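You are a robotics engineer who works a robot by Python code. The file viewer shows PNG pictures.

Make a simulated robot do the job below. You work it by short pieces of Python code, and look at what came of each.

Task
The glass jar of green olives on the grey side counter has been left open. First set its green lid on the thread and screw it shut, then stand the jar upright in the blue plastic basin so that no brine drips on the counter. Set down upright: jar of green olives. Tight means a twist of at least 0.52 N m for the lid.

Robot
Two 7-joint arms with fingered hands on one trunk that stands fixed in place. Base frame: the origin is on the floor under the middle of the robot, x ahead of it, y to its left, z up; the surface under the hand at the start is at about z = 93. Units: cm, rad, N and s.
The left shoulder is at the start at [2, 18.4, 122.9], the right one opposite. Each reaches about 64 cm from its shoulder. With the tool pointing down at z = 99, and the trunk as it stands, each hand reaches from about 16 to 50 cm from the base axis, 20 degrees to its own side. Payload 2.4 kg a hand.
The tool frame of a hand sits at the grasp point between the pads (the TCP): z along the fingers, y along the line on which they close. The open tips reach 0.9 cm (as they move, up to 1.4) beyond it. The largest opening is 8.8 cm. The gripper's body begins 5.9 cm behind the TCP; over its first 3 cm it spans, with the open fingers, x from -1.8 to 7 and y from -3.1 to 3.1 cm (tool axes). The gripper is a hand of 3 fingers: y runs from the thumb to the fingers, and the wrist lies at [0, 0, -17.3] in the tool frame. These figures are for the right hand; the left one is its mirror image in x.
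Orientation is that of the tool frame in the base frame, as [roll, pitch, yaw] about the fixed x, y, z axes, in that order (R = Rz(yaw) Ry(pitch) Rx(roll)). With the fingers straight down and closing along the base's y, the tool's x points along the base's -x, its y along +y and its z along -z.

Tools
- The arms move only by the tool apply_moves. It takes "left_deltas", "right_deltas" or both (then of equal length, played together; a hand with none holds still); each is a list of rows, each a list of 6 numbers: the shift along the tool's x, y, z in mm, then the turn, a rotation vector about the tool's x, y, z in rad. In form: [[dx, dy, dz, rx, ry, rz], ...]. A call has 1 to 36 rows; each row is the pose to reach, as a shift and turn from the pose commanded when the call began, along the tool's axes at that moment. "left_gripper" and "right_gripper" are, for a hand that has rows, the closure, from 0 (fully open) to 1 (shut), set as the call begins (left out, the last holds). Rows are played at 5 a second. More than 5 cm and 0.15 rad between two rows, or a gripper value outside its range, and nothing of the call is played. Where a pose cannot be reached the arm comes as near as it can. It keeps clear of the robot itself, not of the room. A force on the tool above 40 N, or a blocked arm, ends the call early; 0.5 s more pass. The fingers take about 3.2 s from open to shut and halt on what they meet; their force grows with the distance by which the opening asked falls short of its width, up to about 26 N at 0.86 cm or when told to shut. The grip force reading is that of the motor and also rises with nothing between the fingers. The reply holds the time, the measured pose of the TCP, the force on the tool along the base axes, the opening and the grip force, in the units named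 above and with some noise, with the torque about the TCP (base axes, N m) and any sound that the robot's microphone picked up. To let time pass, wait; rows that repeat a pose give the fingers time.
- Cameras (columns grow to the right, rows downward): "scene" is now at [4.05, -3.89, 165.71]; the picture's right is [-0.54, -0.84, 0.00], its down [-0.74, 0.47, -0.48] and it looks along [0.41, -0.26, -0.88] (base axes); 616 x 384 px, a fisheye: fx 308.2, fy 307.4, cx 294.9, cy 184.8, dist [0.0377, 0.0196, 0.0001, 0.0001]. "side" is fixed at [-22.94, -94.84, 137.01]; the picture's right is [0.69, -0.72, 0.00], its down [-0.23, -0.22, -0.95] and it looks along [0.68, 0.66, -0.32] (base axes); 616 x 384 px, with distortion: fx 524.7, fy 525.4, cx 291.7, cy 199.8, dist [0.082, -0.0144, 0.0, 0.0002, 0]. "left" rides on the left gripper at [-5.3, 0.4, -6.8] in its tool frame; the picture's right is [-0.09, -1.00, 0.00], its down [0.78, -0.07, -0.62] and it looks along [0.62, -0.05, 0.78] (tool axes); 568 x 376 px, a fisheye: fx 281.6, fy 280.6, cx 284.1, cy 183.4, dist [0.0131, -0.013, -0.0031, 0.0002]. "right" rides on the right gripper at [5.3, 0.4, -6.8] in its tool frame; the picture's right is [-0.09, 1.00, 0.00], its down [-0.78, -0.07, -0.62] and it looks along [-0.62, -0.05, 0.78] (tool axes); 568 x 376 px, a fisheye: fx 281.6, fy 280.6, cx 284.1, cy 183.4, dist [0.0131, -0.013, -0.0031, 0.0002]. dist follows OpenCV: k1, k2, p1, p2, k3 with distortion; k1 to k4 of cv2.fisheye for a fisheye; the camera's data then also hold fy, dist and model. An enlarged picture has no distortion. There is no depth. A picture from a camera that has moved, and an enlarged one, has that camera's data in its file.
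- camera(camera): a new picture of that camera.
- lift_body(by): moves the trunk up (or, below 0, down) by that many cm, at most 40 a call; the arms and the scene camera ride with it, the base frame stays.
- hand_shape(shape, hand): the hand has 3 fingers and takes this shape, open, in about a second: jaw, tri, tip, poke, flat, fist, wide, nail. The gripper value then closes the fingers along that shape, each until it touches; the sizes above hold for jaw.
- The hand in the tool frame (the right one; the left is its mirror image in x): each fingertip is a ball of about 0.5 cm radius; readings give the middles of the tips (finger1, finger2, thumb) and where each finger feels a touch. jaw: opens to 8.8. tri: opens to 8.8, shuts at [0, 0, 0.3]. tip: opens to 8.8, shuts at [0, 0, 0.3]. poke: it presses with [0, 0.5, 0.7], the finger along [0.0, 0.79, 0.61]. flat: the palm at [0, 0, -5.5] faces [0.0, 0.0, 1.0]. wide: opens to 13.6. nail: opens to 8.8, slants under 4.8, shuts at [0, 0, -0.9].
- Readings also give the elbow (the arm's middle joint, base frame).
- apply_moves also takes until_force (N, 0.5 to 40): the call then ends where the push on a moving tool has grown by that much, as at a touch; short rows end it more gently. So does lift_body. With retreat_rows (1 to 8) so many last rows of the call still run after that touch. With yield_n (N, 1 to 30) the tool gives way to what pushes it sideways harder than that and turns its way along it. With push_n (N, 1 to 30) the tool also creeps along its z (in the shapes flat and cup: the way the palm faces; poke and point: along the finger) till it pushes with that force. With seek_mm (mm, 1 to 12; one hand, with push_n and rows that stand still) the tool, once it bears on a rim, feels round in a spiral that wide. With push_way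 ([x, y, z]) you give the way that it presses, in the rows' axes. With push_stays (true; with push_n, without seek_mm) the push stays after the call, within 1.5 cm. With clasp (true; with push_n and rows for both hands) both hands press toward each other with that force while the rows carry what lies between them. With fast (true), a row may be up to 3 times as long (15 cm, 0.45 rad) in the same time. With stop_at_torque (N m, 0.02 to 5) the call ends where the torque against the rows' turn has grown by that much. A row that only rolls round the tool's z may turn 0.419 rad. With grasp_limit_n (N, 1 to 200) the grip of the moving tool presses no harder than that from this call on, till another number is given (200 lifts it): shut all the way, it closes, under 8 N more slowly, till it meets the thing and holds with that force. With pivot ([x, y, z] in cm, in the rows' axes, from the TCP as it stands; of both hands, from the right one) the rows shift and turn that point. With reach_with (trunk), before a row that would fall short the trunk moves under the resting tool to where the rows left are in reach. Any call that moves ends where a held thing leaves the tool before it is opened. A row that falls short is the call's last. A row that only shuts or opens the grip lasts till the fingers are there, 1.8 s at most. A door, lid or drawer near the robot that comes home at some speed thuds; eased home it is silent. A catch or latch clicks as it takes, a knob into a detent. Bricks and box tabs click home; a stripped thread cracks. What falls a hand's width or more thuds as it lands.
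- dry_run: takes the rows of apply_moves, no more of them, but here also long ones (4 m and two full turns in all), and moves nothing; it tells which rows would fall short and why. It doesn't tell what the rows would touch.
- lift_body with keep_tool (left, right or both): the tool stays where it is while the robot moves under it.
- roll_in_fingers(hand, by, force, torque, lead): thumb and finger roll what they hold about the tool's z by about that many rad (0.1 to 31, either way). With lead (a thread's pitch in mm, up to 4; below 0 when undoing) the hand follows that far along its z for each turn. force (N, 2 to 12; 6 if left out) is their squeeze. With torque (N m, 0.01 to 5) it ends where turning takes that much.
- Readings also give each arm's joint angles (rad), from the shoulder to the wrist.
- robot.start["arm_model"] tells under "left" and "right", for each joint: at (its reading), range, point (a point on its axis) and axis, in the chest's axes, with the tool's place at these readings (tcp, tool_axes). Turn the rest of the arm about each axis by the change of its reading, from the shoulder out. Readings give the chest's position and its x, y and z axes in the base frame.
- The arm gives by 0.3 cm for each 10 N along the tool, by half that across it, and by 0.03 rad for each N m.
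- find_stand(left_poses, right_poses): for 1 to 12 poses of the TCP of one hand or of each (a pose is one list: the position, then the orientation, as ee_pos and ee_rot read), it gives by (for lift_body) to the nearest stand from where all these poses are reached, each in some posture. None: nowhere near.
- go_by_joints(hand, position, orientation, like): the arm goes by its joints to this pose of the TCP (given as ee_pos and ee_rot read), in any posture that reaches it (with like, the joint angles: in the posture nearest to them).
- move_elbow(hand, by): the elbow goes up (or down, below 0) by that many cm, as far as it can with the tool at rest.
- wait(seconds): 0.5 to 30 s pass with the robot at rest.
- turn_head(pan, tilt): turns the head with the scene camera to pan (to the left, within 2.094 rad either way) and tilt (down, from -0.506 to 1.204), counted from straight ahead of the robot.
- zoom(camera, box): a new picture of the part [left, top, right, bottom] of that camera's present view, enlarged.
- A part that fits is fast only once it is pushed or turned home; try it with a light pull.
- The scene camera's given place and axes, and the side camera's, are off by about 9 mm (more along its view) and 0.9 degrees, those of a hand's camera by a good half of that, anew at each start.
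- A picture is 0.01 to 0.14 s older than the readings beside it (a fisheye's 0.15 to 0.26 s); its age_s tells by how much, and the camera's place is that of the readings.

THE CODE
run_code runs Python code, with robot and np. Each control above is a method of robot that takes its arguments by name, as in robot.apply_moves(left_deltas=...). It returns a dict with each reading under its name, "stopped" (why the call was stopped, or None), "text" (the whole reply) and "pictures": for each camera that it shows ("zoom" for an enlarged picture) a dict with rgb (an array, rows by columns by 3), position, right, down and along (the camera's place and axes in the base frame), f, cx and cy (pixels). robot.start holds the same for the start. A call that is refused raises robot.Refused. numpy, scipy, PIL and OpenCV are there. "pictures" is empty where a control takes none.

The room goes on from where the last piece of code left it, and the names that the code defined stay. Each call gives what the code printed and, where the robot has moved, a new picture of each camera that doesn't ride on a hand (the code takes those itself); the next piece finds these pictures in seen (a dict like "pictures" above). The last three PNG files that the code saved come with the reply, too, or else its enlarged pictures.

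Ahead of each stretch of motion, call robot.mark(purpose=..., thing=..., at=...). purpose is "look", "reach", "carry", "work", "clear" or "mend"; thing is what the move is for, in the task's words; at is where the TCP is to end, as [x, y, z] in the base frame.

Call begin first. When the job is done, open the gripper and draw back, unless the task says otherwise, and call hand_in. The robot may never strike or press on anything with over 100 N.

Request:
begin()

```text
The code runs in /workdir/runs/start0.
time_s: 0.0
left_ee_pos: [27.2, -4.72, 129.57]
left_ee_rot: [-3.141, 0.0, -3.141]
left_wrist_force: [-0.9, -0.6, 0.1]
left_torque: [0.01, 0.01, 0.0]
left_finger_gap: 8.77
left_finger_force: 0.2
left_shape: jaw
left_fingertips: [[-0.83, 4.88, 0.31], [0.83, 4.9, 0.35], [0.08, -5.04, 0.34]]
left_joint angles: [2.337, -0.051, 1.564, 1.121, 2.299, 1.838, -0.298]
left_elbow: [19.11, 14.58, 139.02]
right_ee_pos: [28.74, -32.27, 128.72]
right_ee_rot: [3.142, -0.002, 3.14]
right_wrist_force: [-0.9, -0.7, -1.0]
right_torque: [0.0, -0.01, 0.03]
right_finger_gap: 8.8
right_finger_force: 0.1
right_shape: jaw
right_fingertips: [[0.79, 4.88, 0.29], [-0.85, 4.95, 0.36], [-0.03, -4.99, 0.34]]
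right_joint angles: [2.478, -0.295, -1.288, 1.45, -2.419, 1.71, 0.483]
right_elbow: [17.02, -13.96, 140.93]
trunk travel left (down, up): [-44.2, 38.8]
chest position: [0.12, 0.01, 122.99]
chest axes: [[1.0, 0.0, -0.0002], [0.0, 1.0, 0.0001], [0.0002, -0.0001, 1.0]]
head pan, tilt: [-0.574, 1.066]
at 0 s; pictures: scene, side
```

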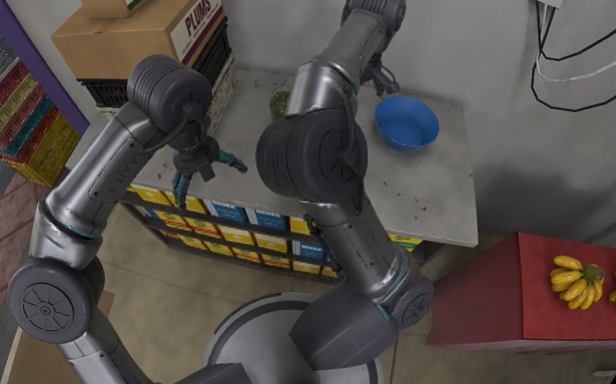

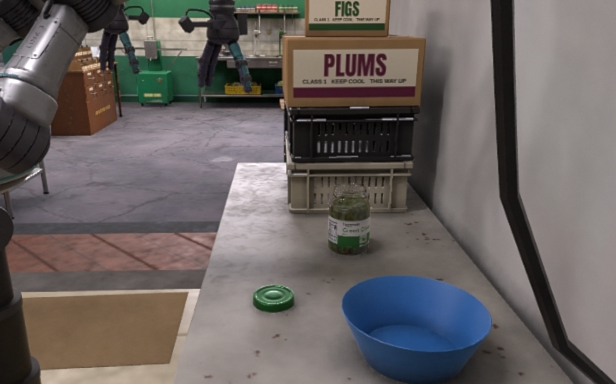

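```python
import json
from PIL import Image
s=robot.start
print(s.keys())
print(s['text'])
print(s['arm_model'])
for k,p in s['pictures'].items():
    print(k,{a:b for a,b in p.items() if a!='rgb'})
def save(p,name,sc=1):
    im=Image.fromarray(np.asarray(p['rgb']).astype(np.uint8))
    if sc!=1: im=im.resize((int(im.width*sc),int(im.height*sc)),Image.LANCZOS)
    im.save(name)
L0=robot.camera(camera='left'); R0=robot.camera(camera='right')
print(L0['text'])
save(L0['pictures']['left'],'l0.png',2); save(R0['pictures']['right'],'r0.png',2)
z=robot.zoom(camera='side',box=[230,170,400,330]); save(z['pictures']['zoom'],'z0.png')
print({a:b for a,b in z['pictures']['zoom'].items() if a!='rgb'}, z['pictures']['zoom']['rgb'].shape)
print({a:b for a,b in R0['pictures']['right'].items() if a!='rgb'})
```

```text
dict_keys(['stopped', 'text', 'time_s', 'left_ee_pos', 'left_ee_rot', 'left_wrist_force', 'left_torque', 'left_finger_gap', 'left_finger_force', 'left_shape', 'left_fingertips', 'left_joint angles', 'left_elbow', 'right_ee_pos', 'right_ee_rot', 'right_wrist_force', 'right_torque', 'right_finger_gap', 'right_finger_force', 'right_shape', 'right_fingertips', 'right_joint angles', 'right_elbow', 'trunk travel left (down, up)', 'chest position', 'chest axes', 'head pan, tilt', 'pictures', 'arm_model'])
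time_s: 0.0
left_ee_pos: [27.2, -4.72, 129.57]
left_ee_rot: [-3.141, 0.0, -3.141]
left_wrist_force: [-0.9, -0.6, 0.1]
left_torque: [0.01, 0.01, 0.0]
left_finger_gap: 8.77
left_finger_force: 0.2
left_shape: jaw
left_fingertips: [[-0.83, 4.88, 0.31], [0.83, 4.9, 0.35], [0.08, -5.04, 0.34]]
left_joint angles: [2.337, -0.051, 1.564, 1.121, 2.299, 1.838, -0.298]
left_elbow: [19.11, 14.58, 139.02]
right_ee_pos: [28.74, -32.27, 128.72]
right_ee_rot: [3.142, -0.002, 3.14]
right_wrist_force: [-0.9, -0.7, -1.0]
right_torque: [0.0, -0.01, 0.03]
right_finger_gap: 8.8
right_finger_force: 0.1
right_shape: jaw
right_fingertips: [[0.79, 4.88, 0.29], [-0.85, 4.95, 0.36], [-0.03, -4.99, 0.34]]
right_joint angles: [2.478, -0.295, -1.288, 1.45, -2.419, 1.71, 0.483]
right_elbow: [17.02, -13.96, 140.93]
trunk travel left (down, up): [-44.2, 38.8]
chest position: [0.12, 0.01, 122.99]
chest axes: [[1.0, 0.0, -0.0002], [0.0, 1.0, 0.0001], [0.0002, -0.0001, 1.0]]
head pan, tilt: [-0.574, 1.066]
{'left': {'at': [2.33752, -0.05131, 1.56312, 1.12068, 2.2986, 1.83836, -0.29915], 'range': [[-1.15192, 2.96706], [-0.40143, 2.56563], [-2.56563, 2.56563], [0.03491, 2.51327], [-2.86234, 2.86234], [-2.00713, 2.00713], [-3.00197, 3.00197]], 'point': [[1.97, 12.33, 0.02], [1.97, 18.44, 0.02], [7.13, 18.07, 5.0], [19.09, 14.6, 16.49], [22.83, 9.1, 20.04], [27.1, -4.73, 24.01], [27.1, -4.73, 18.51]], 'axis': [[0.0, -1.0, 0.0001], [-0.6939, 0.0001, 0.7201], [-0.7191, 0.0513, -0.693], [0.6942, 0.0075, -0.7198], [-0.2843, 0.9215, -0.2646], [0.9555, 0.295, 0.0004], [-0.0005, 0.0, 1.0]], 'slides': [False, False, False, False, False, False, False], 'tcp': [27.11, -4.73, 6.71], 'tool_axes': [[-1.0, -0.0003, -0.0005], [-0.0003, 1.0, 0.0], [0.0005, 0.0, -1.0]]}, 'right': {'at': [2.47767, -0.29514, -1.28753, 1.44967, -2.41833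, 1.70955, 0.48415], 'range': [[-1.15192, 2.96706], [-0.40143, 2.56563], [-2.56563, 2.56563], [0.03491, 2.51327], [-2.86234, 2.86234], [-2.00713, 2.00713], [-3.00197, 3.00197]], 'point': [[1.97, -12.31, 0.02], [1.97, -18.42, 0.02], [6.2, -16.34, 5.43], [17.09, -13.87, 18.18], [21.76, -19.02, 21.1], [28.67, -32.19, 23.19], [28.67, -32.19, 17.69]], 'axis': [[0.0, -1.0, 0.0001], [0.7878, 0.0, -0.616], [0.5893, 0.2908, 0.7537], [0.7063, 0.2673, -0.6554], [0.4604, -0.8768, 0.1386], [0.8853, 0.4649, 0.0], [0.0001, -0.0002, -1.0]], 'slides': [False, False, False, False, False, False, False], 'tcp': [28.67, -32.19, 5.88], 'tool_axes': [[-1.0, 0.0005, -0.0001], [0.0005, 1.0, -0.0002], [0.0001, -0.0002, -1.0]]}}
scene {'position': array([  4.05,  -3.89, 165.71]), 'right': array([-5.426e-01, -8.400e-01,  1.000e-04]), 'down': array([-0.7355,  0.475 , -0.483 ]), 'along': array([ 0.4057, -0.2621, -0.8756]), 'f': 308.2, 'cx': 294.9, 'cy': 184.8, 'fy': 307.4, 'dist': array([0.0377, 0.0196, 0.0001, 0.0001]), 'model': 'fisheye', 'age_s': 0.187}
right {'position': array([ 23.55, -31.8 , 135.57]), 'right': array([8.730e-02, 9.962e-01, 7.000e-04]), 'down': array([ 0.7808, -0.0689,  0.6211]), 'along': array([ 0.6187, -0.0537, -0.7837]), 'f': 281.6, 'cx': 284.1, 'cy': 183.4, 'fy': 280.6, 'dist': array([ 0.0131, -0.013 , -0.0031,  0.0002]), 'model': 'fisheye', 'age_s': 0.234}
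left {'position': array([ 32.35,  -4.28, 136.42]), 'right': array([ 8.440e-02, -9.964e-01, -5.000e-04]), 'down': array([-0.7802, -0.0665,  0.622 ]), 'along': array([-0.6197, -0.0521, -0.783 ]), 'f': 281.6, 'cx': 284.1, 'cy': 183.4, 'fy': 280.6, 'dist': array([ 0.0131, -0.013 , -0.0031,  0.0002]), 'model': 'fisheye', 'age_s': 0.165}
side {'position': array([-22.94, -94.84, 137.01]), 'right': array([ 0.6938, -0.7202,  0.    ]), 'down': array([-0.2303, -0.2219, -0.9475]), 'along': array([ 0.6824,  0.6574, -0.3198]), 'f': 524.7, 'cx': 291.7, 'cy': 199.8, 'fy': 525.4, 'dist': array([ 0.082 , -0.0144,  0.    ,  0.0002,  0.    ]), 'model': 'radial', 'age_s': 0.025}
taken
{'position': array([-22.94, -94.84, 137.01]), 'right': array([ 0.6938, -0.7202,  0.    ]), 'down': array([-0.2303, -0.2219, -0.9475]), 'along': array([ 0.6824,  0.6574, -0.3198]), 'f': 1270.0, 'cx': 251.9, 'cy': 71.8, 'age_s': 0.025} (385, 616, 3)
{'position': array([ 23.55, -31.8 , 135.57]), 'right': array([8.730e-02, 9.962e-01, 7.000e-04]), 'down': array([ 0.7808, -0.0689,  0.6211]), 'along': array([ 0.6187, -0.0537, -0.7837]), 'f': 281.6, 'cx': 284.1, 'cy': 183.4, 'fy': 280.6, 'dist': array([ 0.0131, -0.013 , -0.0031,  0.0002]), 'model': 'fisheye', 'age_s': 0.234}
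at 0 s; pictures: l0.png, r0.png, z0.png
```

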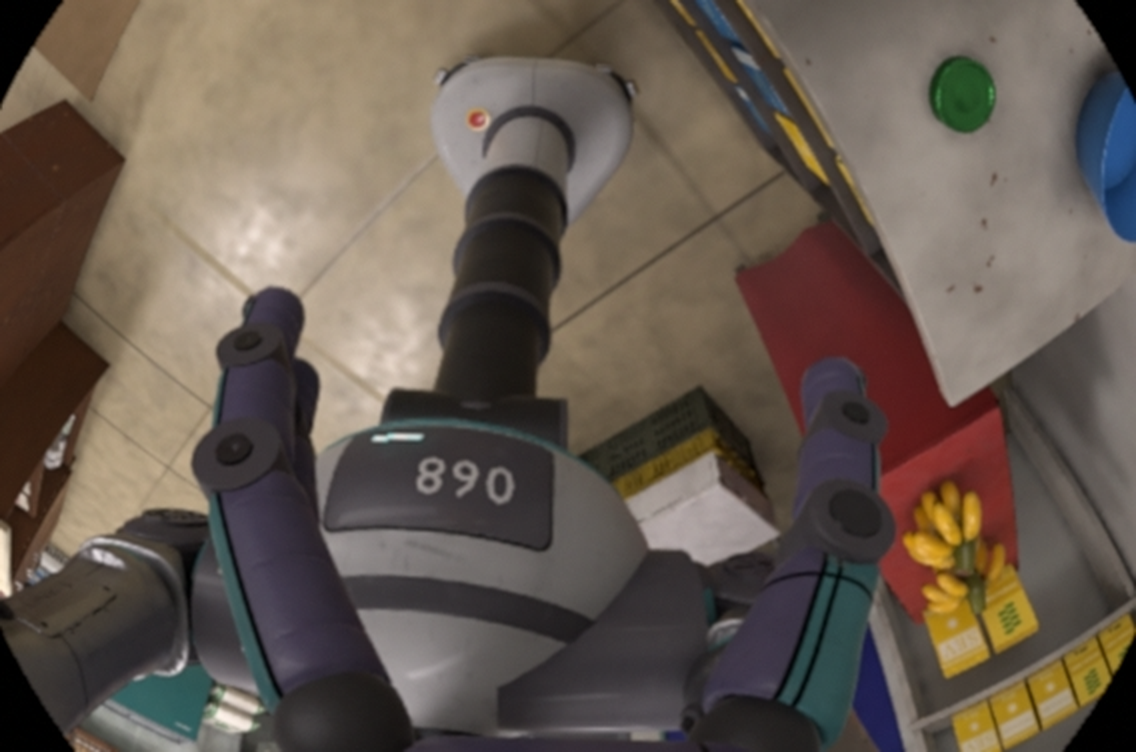

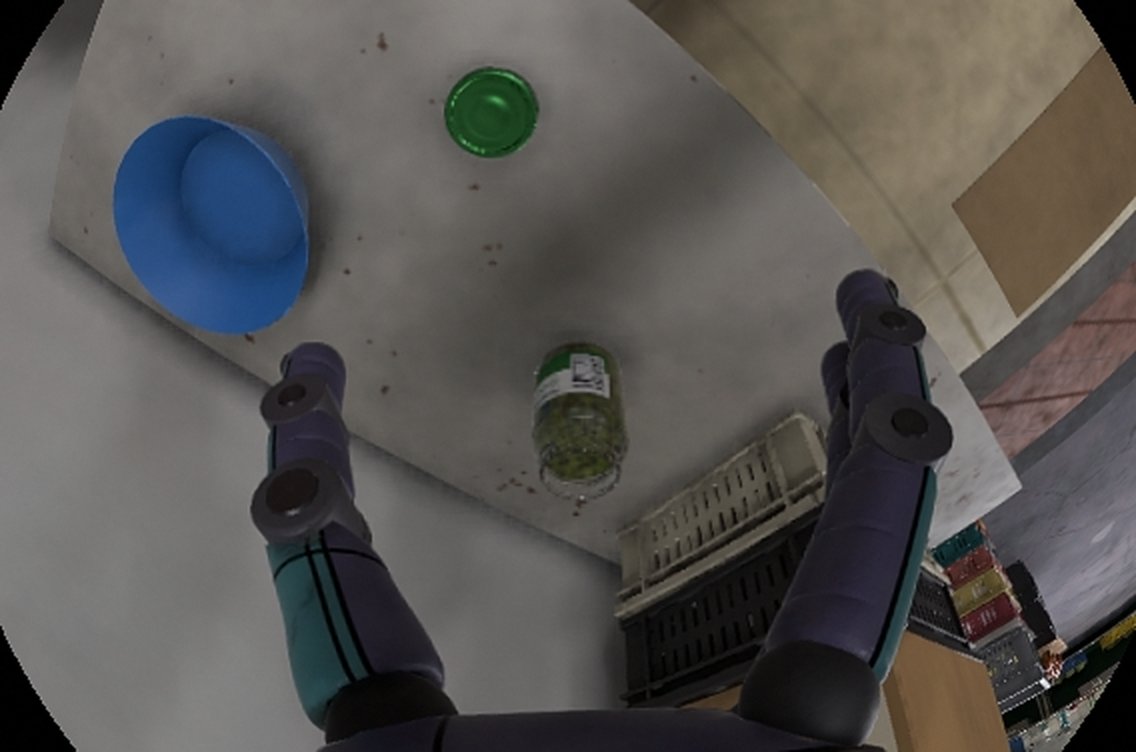

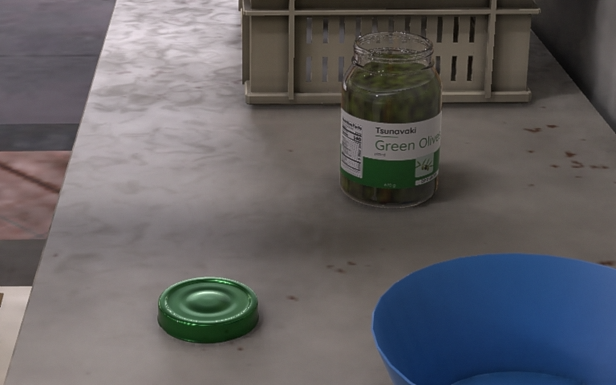

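```python
import cv2
from scipy.spatial.transform import Rotation as Ro
from scipy.optimize import least_squares
def cR(p): return np.stack([p['right'],p['down'],p['along']],1)
def ray(p,u,v):
    fy=p.get('fy',p['f']); K=np.array([[p['f'],0,p['cx']],[0,fy,p['cy']],[0,0,1.]])
    pt=np.array([[[u,v]]],float)
    m=p.get('model')
    if m=='fisheye': x,y=cv2.fisheye.undistortPoints(pt,K,np.array(p['dist'],float))[0,0]
    elif m=='radial': x,y=cv2.undistortPoints(pt,K,np.array(p['dist'],float))[0,0]
    else: x,y=(u-p['cx'])/p['f'],(v-p['cy'])/fy
    d=cR(p)@np.array([x,y,1.]); return d/np.linalg.norm(d)
def proj(p,X):
    X=np.atleast_2d(np.array(X,float)); c=(X-p['position'])@cR(p)
    fy=p.get('fy',p['f']); m=p.get('model')
    if m=='fisheye':
        r=np.hypot(c[:,0],c[:,1]); th=np.arctan2(r,c[:,2]); k=p['dist']
        td=th*(1+k[0]*th**2+k[1]*th**4+k[2]*th**6+k[3]*th**8); x=c[:,0]/r*td; y=c[:,1]/r*td
    else:
        x=c[:,0]/c[:,2]; y=c[:,1]/c[:,2]
        if m=='radial':
            k=p['dist']; r2=x*x+y*y; g=1+k[0]*r2+k[1]*r2**2+k[4]*r2**3
            x,y=x*g+2*k[2]*x*y+k[3]*(r2+2*x*x), y*g+k[2]*(r2+2*y*y)+2*k[3]*x*y
    return np.stack([p['cx']+p['f']*x,p['cy']+fy*y],1)
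def hit(p,u,v,z):
    d=ray(p,u,v); return p['position']+d*(z-p['position'][2])/d[2]
def tri(obs):
    A=np.zeros((3,3));b=np.zeros(3)
    for p,u,v in obs:
        d=ray(p,u,v); M=np.eye(3)-np.outer(d,d); A+=M; b+=M@p['position']
    X=np.linalg.solve(A,b)
    return X,[np.linalg.norm(np.cross(X-p['position'],ray(p,u,v))) for p,u,v in obs]
np.set_printoptions(precision=3,suppress=True)
def Z(cam,box,name=None,sc=2):
    p=robot.zoom(camera=cam,box=[float(b) for b in box])['pictures']['zoom']
    if name: save(p,name,sc)
    return p
pR=R0['pictures']['right'];pL=L0['pictures']['left'];pS=s['pictures']['side'];pC=s['pictures']['scene'];pz=z['pictures']['zoom']
print('lid top',tri([(pR,246,55),(pL,482,47),(pz,208,299)]))
print('jar mouth',tri([(pR,290,235),(pz,394,43)]))
zj=Z('side',[280,175,420,262],'zj.png'); zl=Z('side',[222,266,325,330],'zl.png'); zrj=Z('right',[220,163,360,256],'zrj.png')
```

```text
lid top (array([ 31.551, -38.129,  93.931]), [np.float64(0.38297709385153766), np.float64(0.33242661396848533), np.float64(0.09870689247535236)])
jar mouth (array([ 57.531, -33.766, 105.761]), [np.float64(0.12959336051712164), np.float64(0.1295933605171204)])
at 0 s; pictures: zj.png, zl.png, zrj.png
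```

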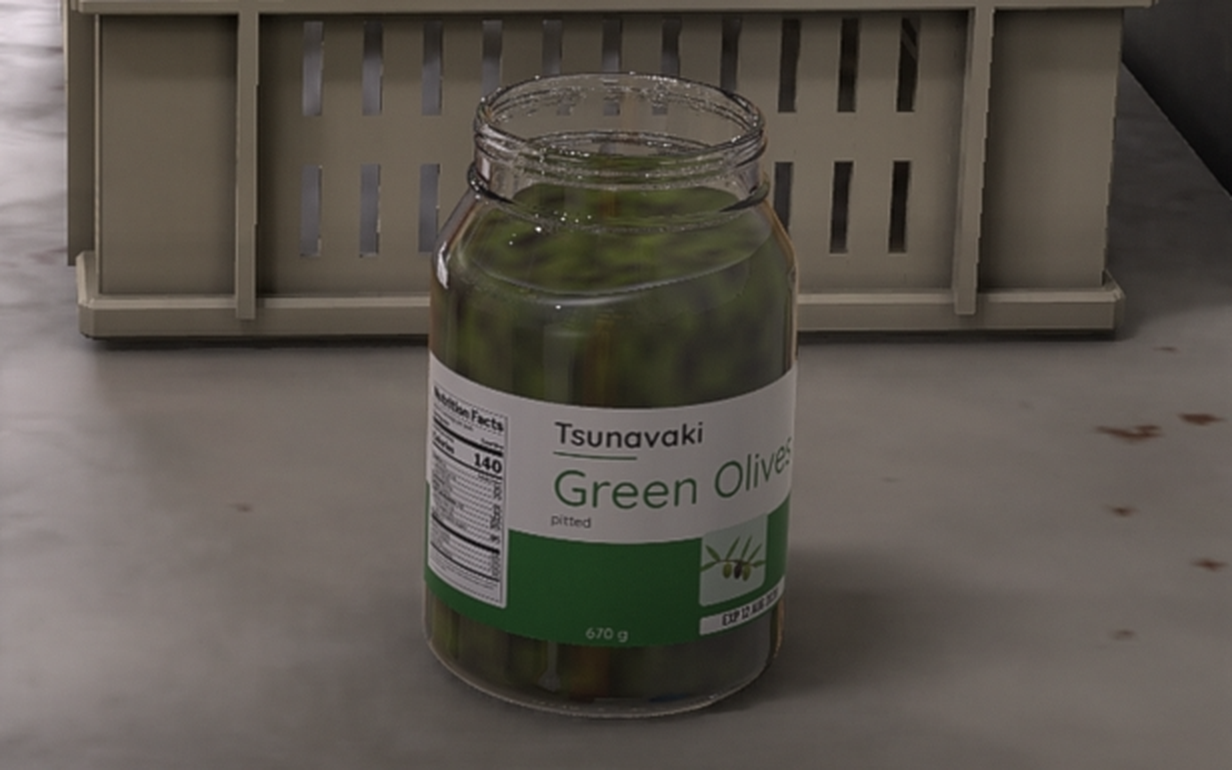

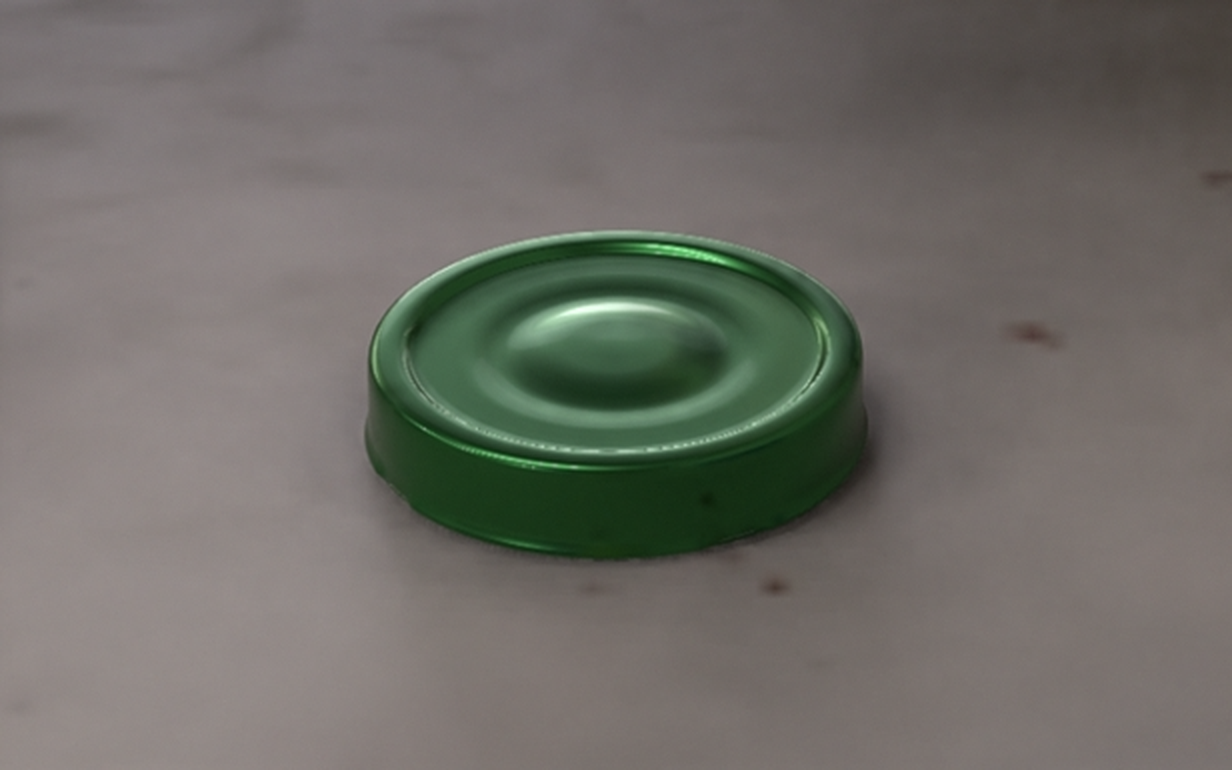

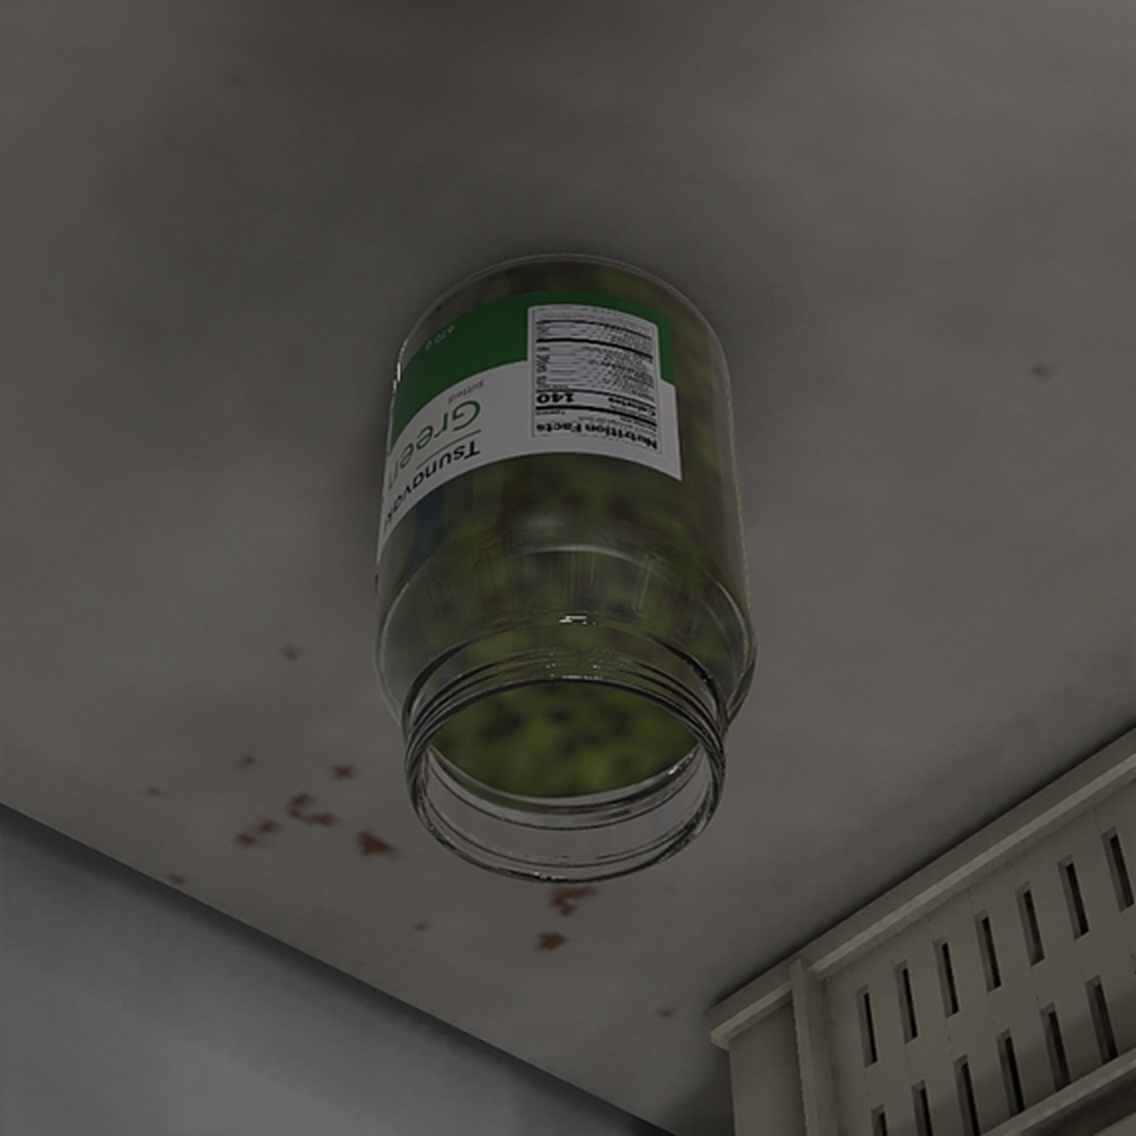

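```python
zrl=Z('right',[206,16,286,96],'zrl.png'); zrb=Z('right',[40,45,170,175],'zrb.png'); zsb=Z('side',[325,262,510,384],'zsb.png')
for p in (zj,zl,zrj,zrl,zrb,zsb): print({a:b for a,b in p.items() if a!='rgb'})
```

```text
{'position': array([-22.94, -94.84, 137.01]), 'right': array([ 0.694, -0.72 ,  0.   ]), 'down': array([-0.23 , -0.222, -0.948]), 'along': array([ 0.682,  0.657, -0.32 ]), 'f': 2320.7, 'cx': 51.5, 'cy': 109.9, 'age_s': 0.025}
{'position': array([-22.94, -94.84, 137.01]), 'right': array([ 0.694, -0.72 ,  0.   ]), 'down': array([-0.23 , -0.222, -0.948]), 'along': array([ 0.682,  0.657, -0.32 ]), 'f': 3144.6, 'cx': 416.5, 'cy': -392.9, 'age_s': 0.025}
{'position': array([ 23.55, -31.8 , 135.57]), 'right': array([0.087, 0.996, 0.001]), 'down': array([ 0.781, -0.069,  0.621]), 'along': array([ 0.619, -0.054, -0.784]), 'f': 1094.4, 'cx': 258.8, 'cy': 176.3, 'age_s': 0.234}
{'position': array([ 23.55, -31.8 , 135.57]), 'right': array([0.087, 0.996, 0.001]), 'down': array([ 0.781, -0.069,  0.621]), 'along': array([ 0.619, -0.054, -0.784]), 'f': 1509.8, 'cx': 522.8, 'cy': 1053.5, 'age_s': 0.234}
{'position': array([ 23.55, -31.8 , 135.57]), 'right': array([0.087, 0.996, 0.001]), 'down': array([ 0.781, -0.069,  0.621]), 'along': array([ 0.619, -0.054, -0.784]), 'f': 613.5, 'cx': 830.7, 'cy': 529.8, 'age_s': 0.234}
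{'position': array([-22.94, -94.84, 137.01]), 'right': array([ 0.694, -0.72 ,  0.   ]), 'down': array([-0.23 , -0.222, -0.948]), 'along': array([ 0.682,  0.657, -0.32 ]), 'f': 1670.8, 'cx': -87.1, 'cy': -195.1, 'age_s': 0.025}
at 0 s; pictures: zrl.png, zrb.png, zsb.png
```

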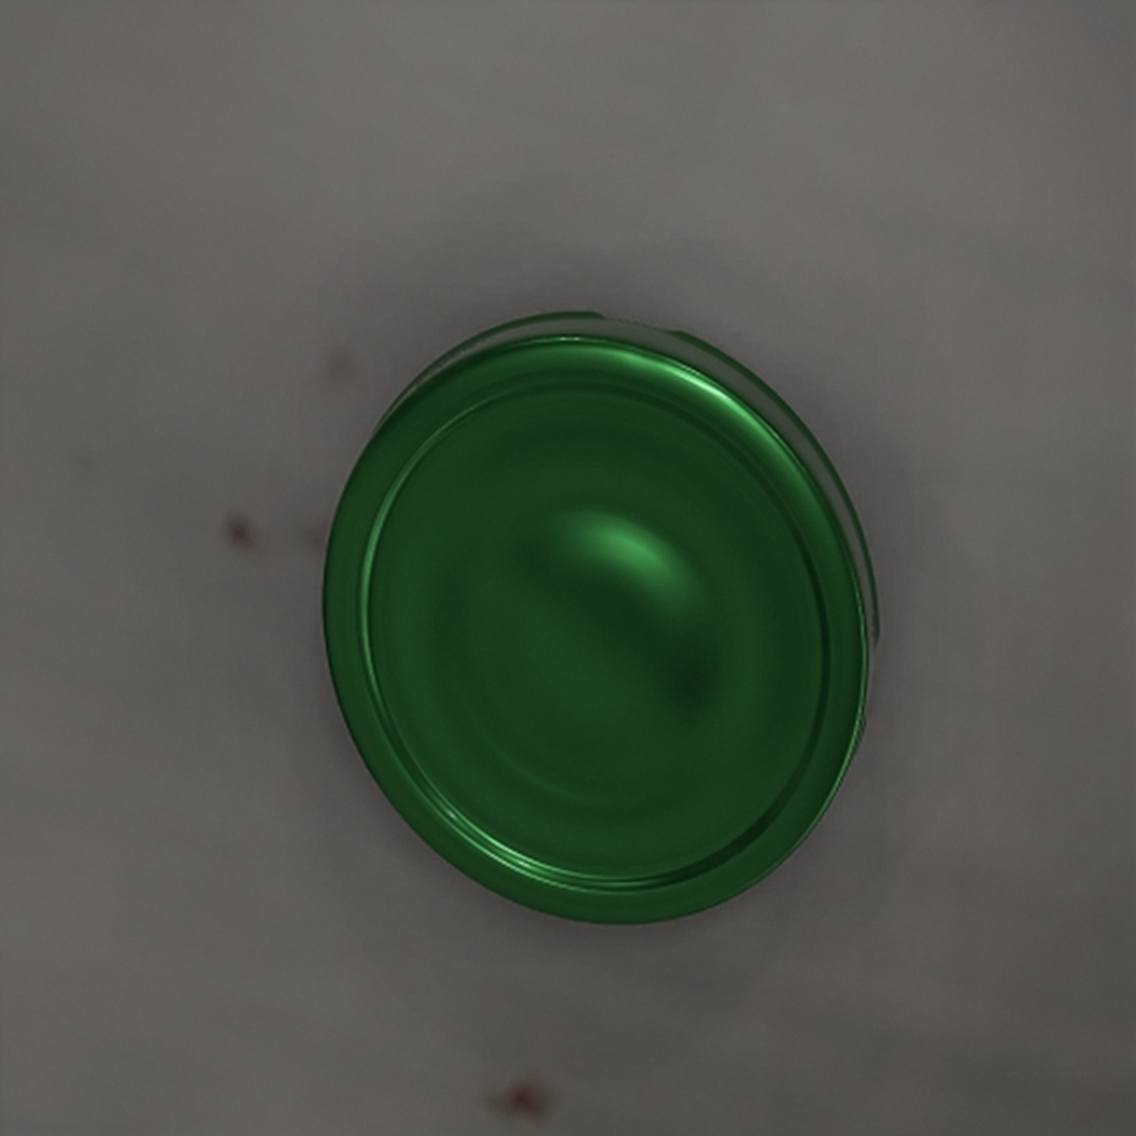

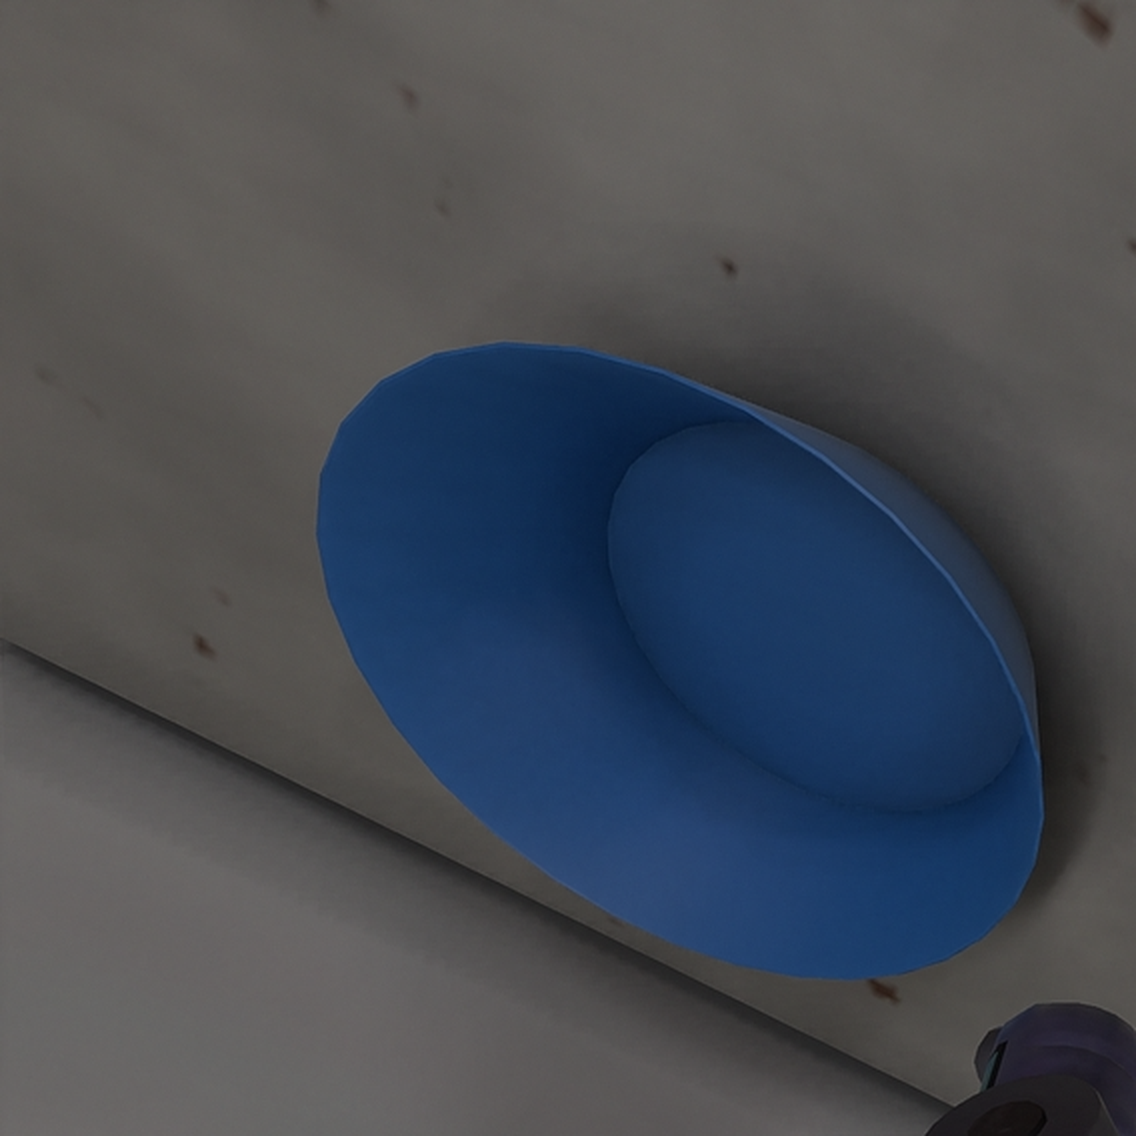

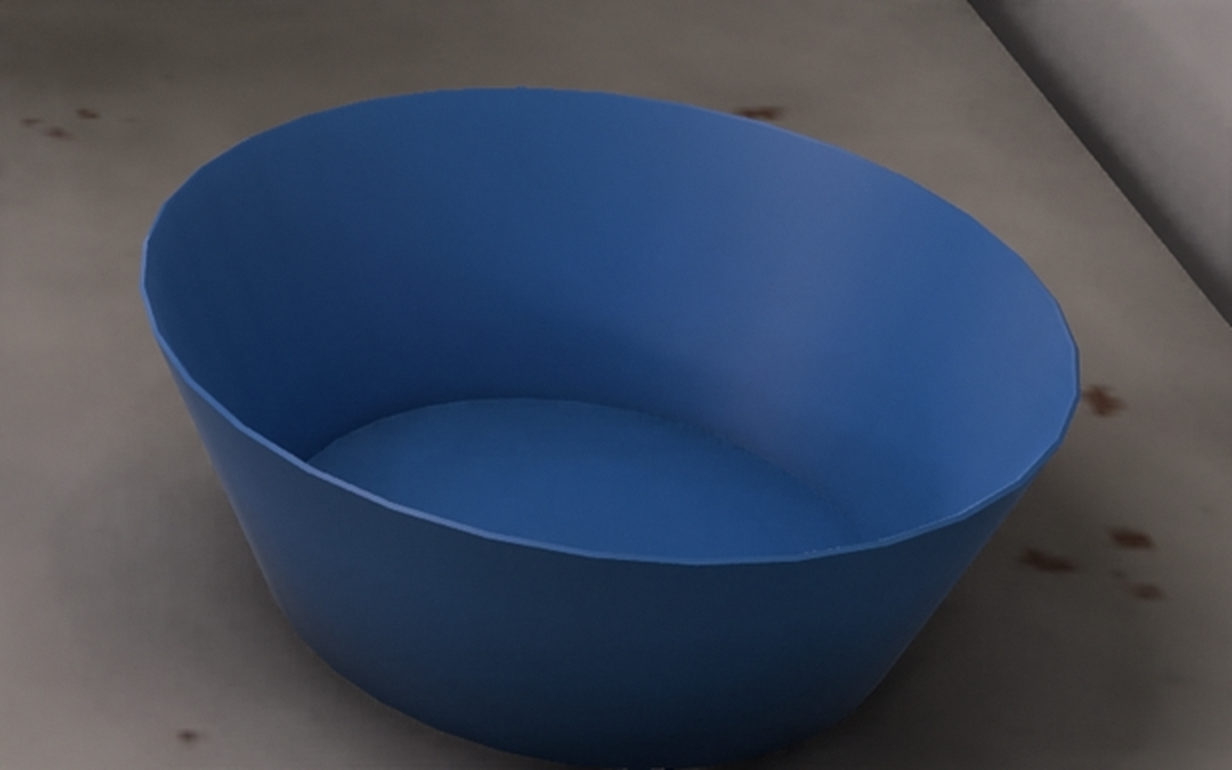

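```python
def ortho(p,z=93,xr=(0,90),yr=(-90,30),res=0.1):
    xs=np.arange(xr[1],xr[0],-res); ys=np.arange(yr[1],yr[0],-res)
    X,Y=np.meshgrid(xs,ys,indexing='ij'); P=np.stack([X.ravel(),Y.ravel(),np.full(X.size,z)],1)
    uv=proj(p,P); uv[((P-p['position'])@p['along'])<0.1]=-100
    uv=uv.reshape(X.shape+(2,)).astype(np.float32)
    im=cv2.remap(np.asarray(p['rgb']).astype(np.uint8),uv[...,0],uv[...,1],cv2.INTER_CUBIC)
    for x in range(int(np.ceil(xr[0]/10))*10,int(xr[1])+1,10):
        r=int(round((xr[1]-x)/res)); 
        for y in range(int(np.ceil(yr[0]/10))*10,int(yr[1])+1,10):
            c=int(round((yr[1]-y)/res)); cv2.drawMarker(im,(c,r),(255,255,0),cv2.MARKER_CROSS,7); cv2.putText(im,f'{x},{y}',(c+3,r-3),0,0.33,(255,255,0))
    return im
Image.fromarray(ortho(pR)).save('oR.png');Image.fromarray(ortho(pS)).save('oS.png');Image.fromarray(ortho(pC)).save('oC.png')
```

```text
at 0 s; pictures: oR.png, oS.png, oC.png
```

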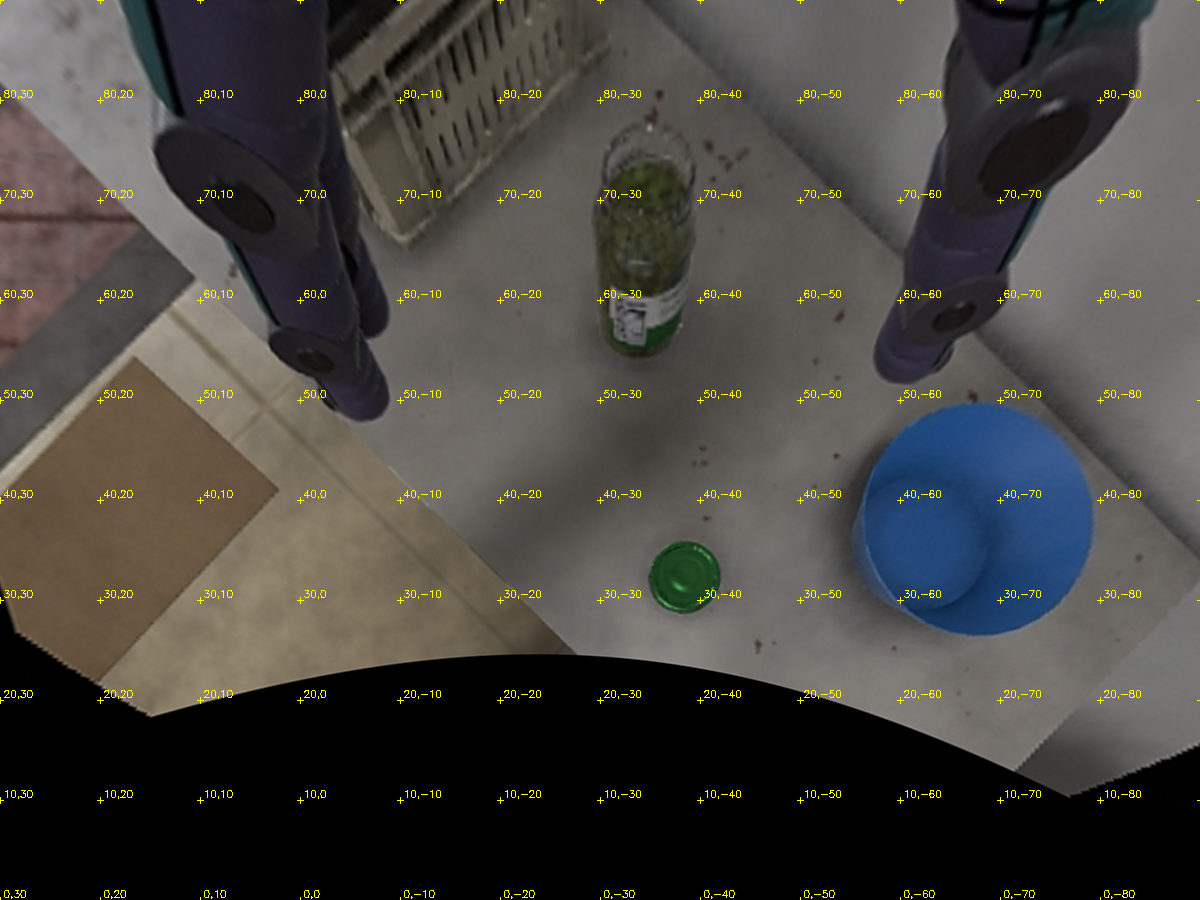

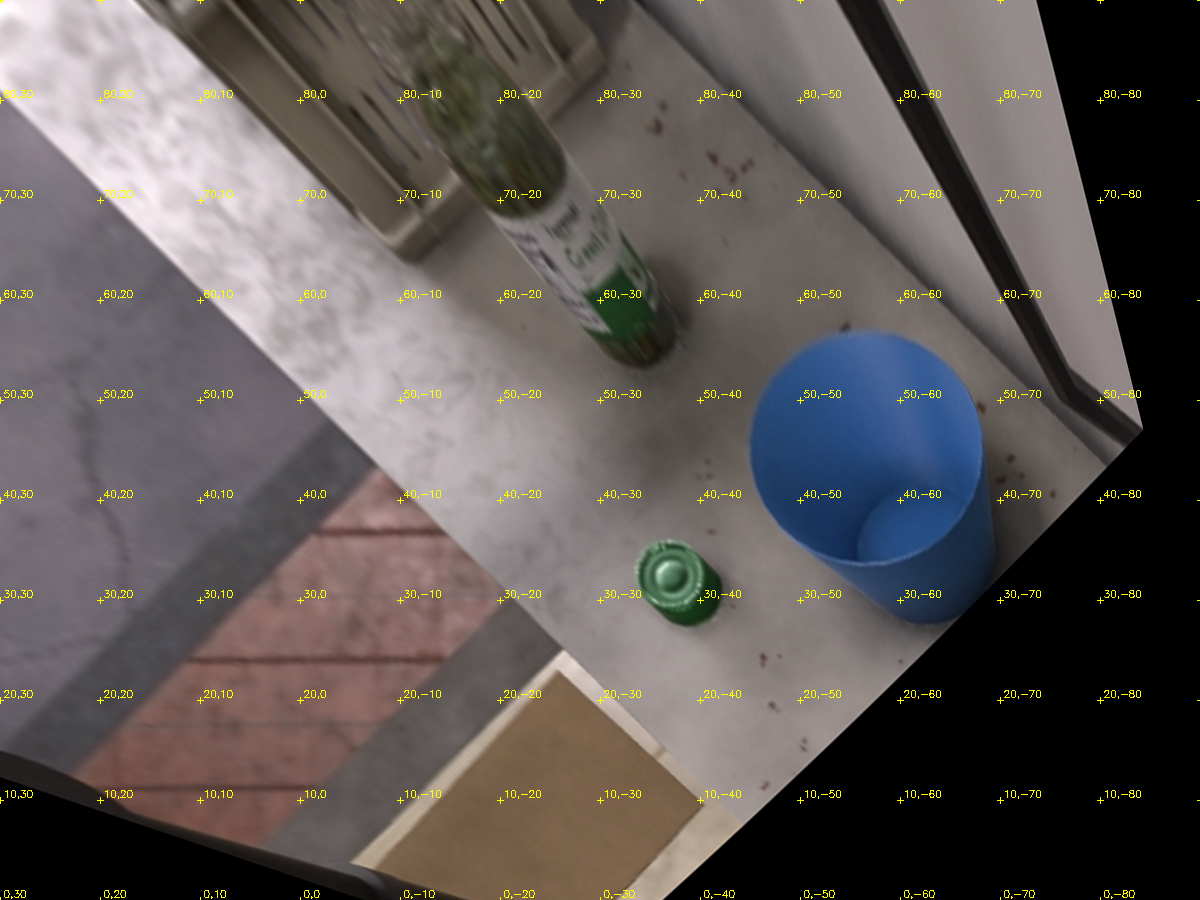

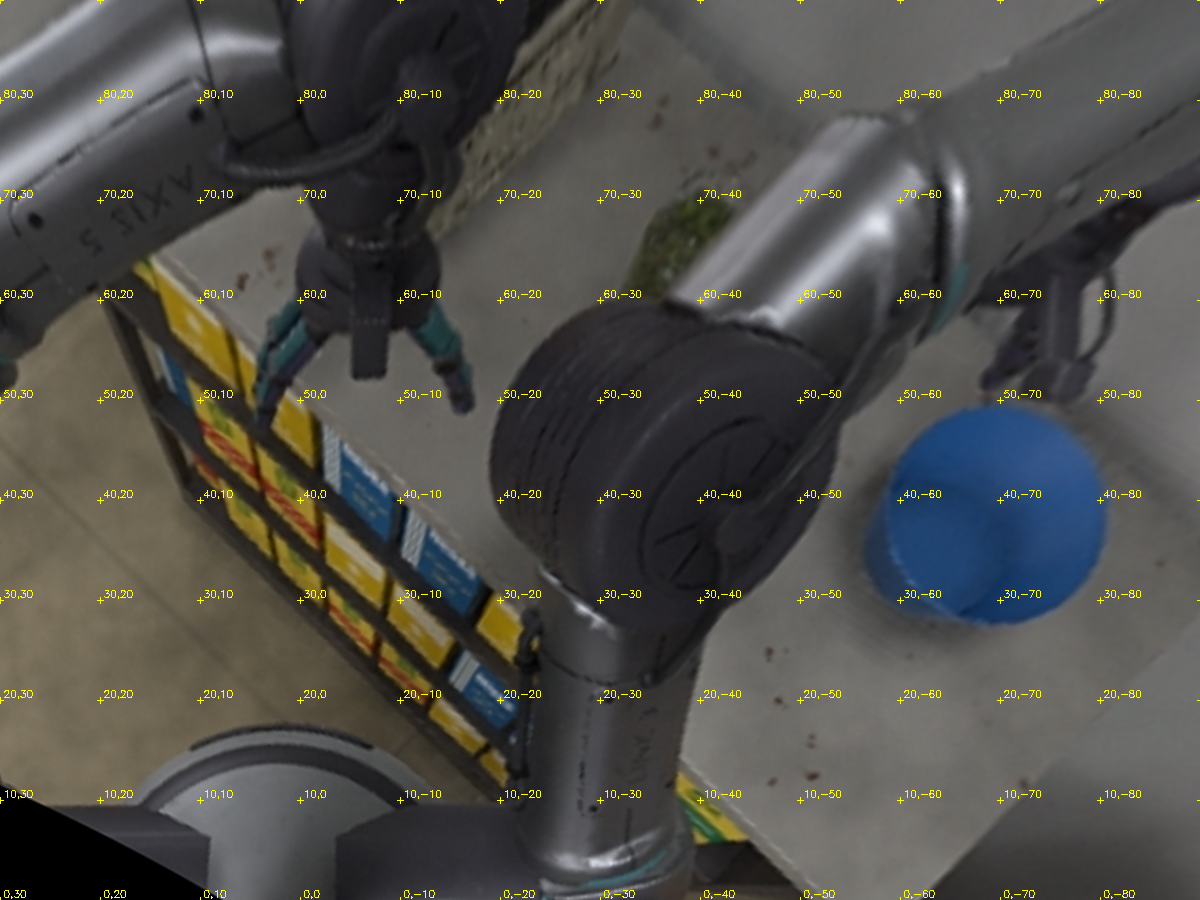

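```python
ST=np.array([[25.4,-45.7],[38.2,-40.6],[43.7,-40.3],[58.3,-54],[50.4,-67.2],[75.3,-40.9],[80.6,-35.9],[25.2,-59.4],[20.3,-46.7],[16.5,-50],[12.5,-46],[12.8,-50],[64.3,4],[44.4,-53.6]])
SZ={'side':(616,384),'scene':(616,384),'left':(568,376),'right':(568,376)}
def zoom_at(cam,p,X,w=100):
    u,v=proj(p,X)[0]; W,H=SZ[cam]
    if not(3<u<W-3 and 3<v<H-3) or (np.array(X)-p['position'])@p['along']<0: return None
    h=w*H/W if cam in('side','scene') else w
    l=min(max(u-w/2,0),W-w); t=min(max(v-h/2,0),H-h)
    try: return Z(cam,[l,t,l+w,t+h])
    except robot.Refused as e: print(e); return None
def patch(p,c,z=93,half=3,res=0.04):
    n=int(2*half/res); g=half-(np.arange(n)+0.5)*res
    X,Y=np.meshgrid(c[0]+g,c[1]+g,indexing='ij'); P=np.stack([X.ravel(),Y.ravel(),np.full(X.size,z)],1)
    uv=proj(p,P).reshape(n,n,2).astype(np.float32)
    return cv2.remap(np.asarray(p['rgb']).astype(np.uint8),uv[...,0],uv[...,1],cv2.INTER_CUBIC),X,Y
cams0={'right':pR,'side':pS,'scene':pC,'left':pL}
ZS={}; rows=[]
for cam,p in cams0.items():
    row=[]
    for i,c in enumerate(ST):
        q=zoom_at(cam,p,[c[0],c[1],93],w=100 if cam in('side','scene') else 50); ZS[cam,i]=q
        im=patch(q,c)[0] if q is not None else np.zeros((150,150,3),np.uint8)
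        im=im.copy(); cv2.putText(im,f'{cam}{i}',(2,12),0,0.4,(255,255,0)); im[0]=0; im[:,0]=0
        row.append(im)
    rows.append(row)
Image.fromarray(np.vstack([np.hstack(r[:7]) for r in rows]+[np.hstack(r[7:]) for r in rows])).save('st.png')
```

```text
at 0 s; pictures: st.png
```

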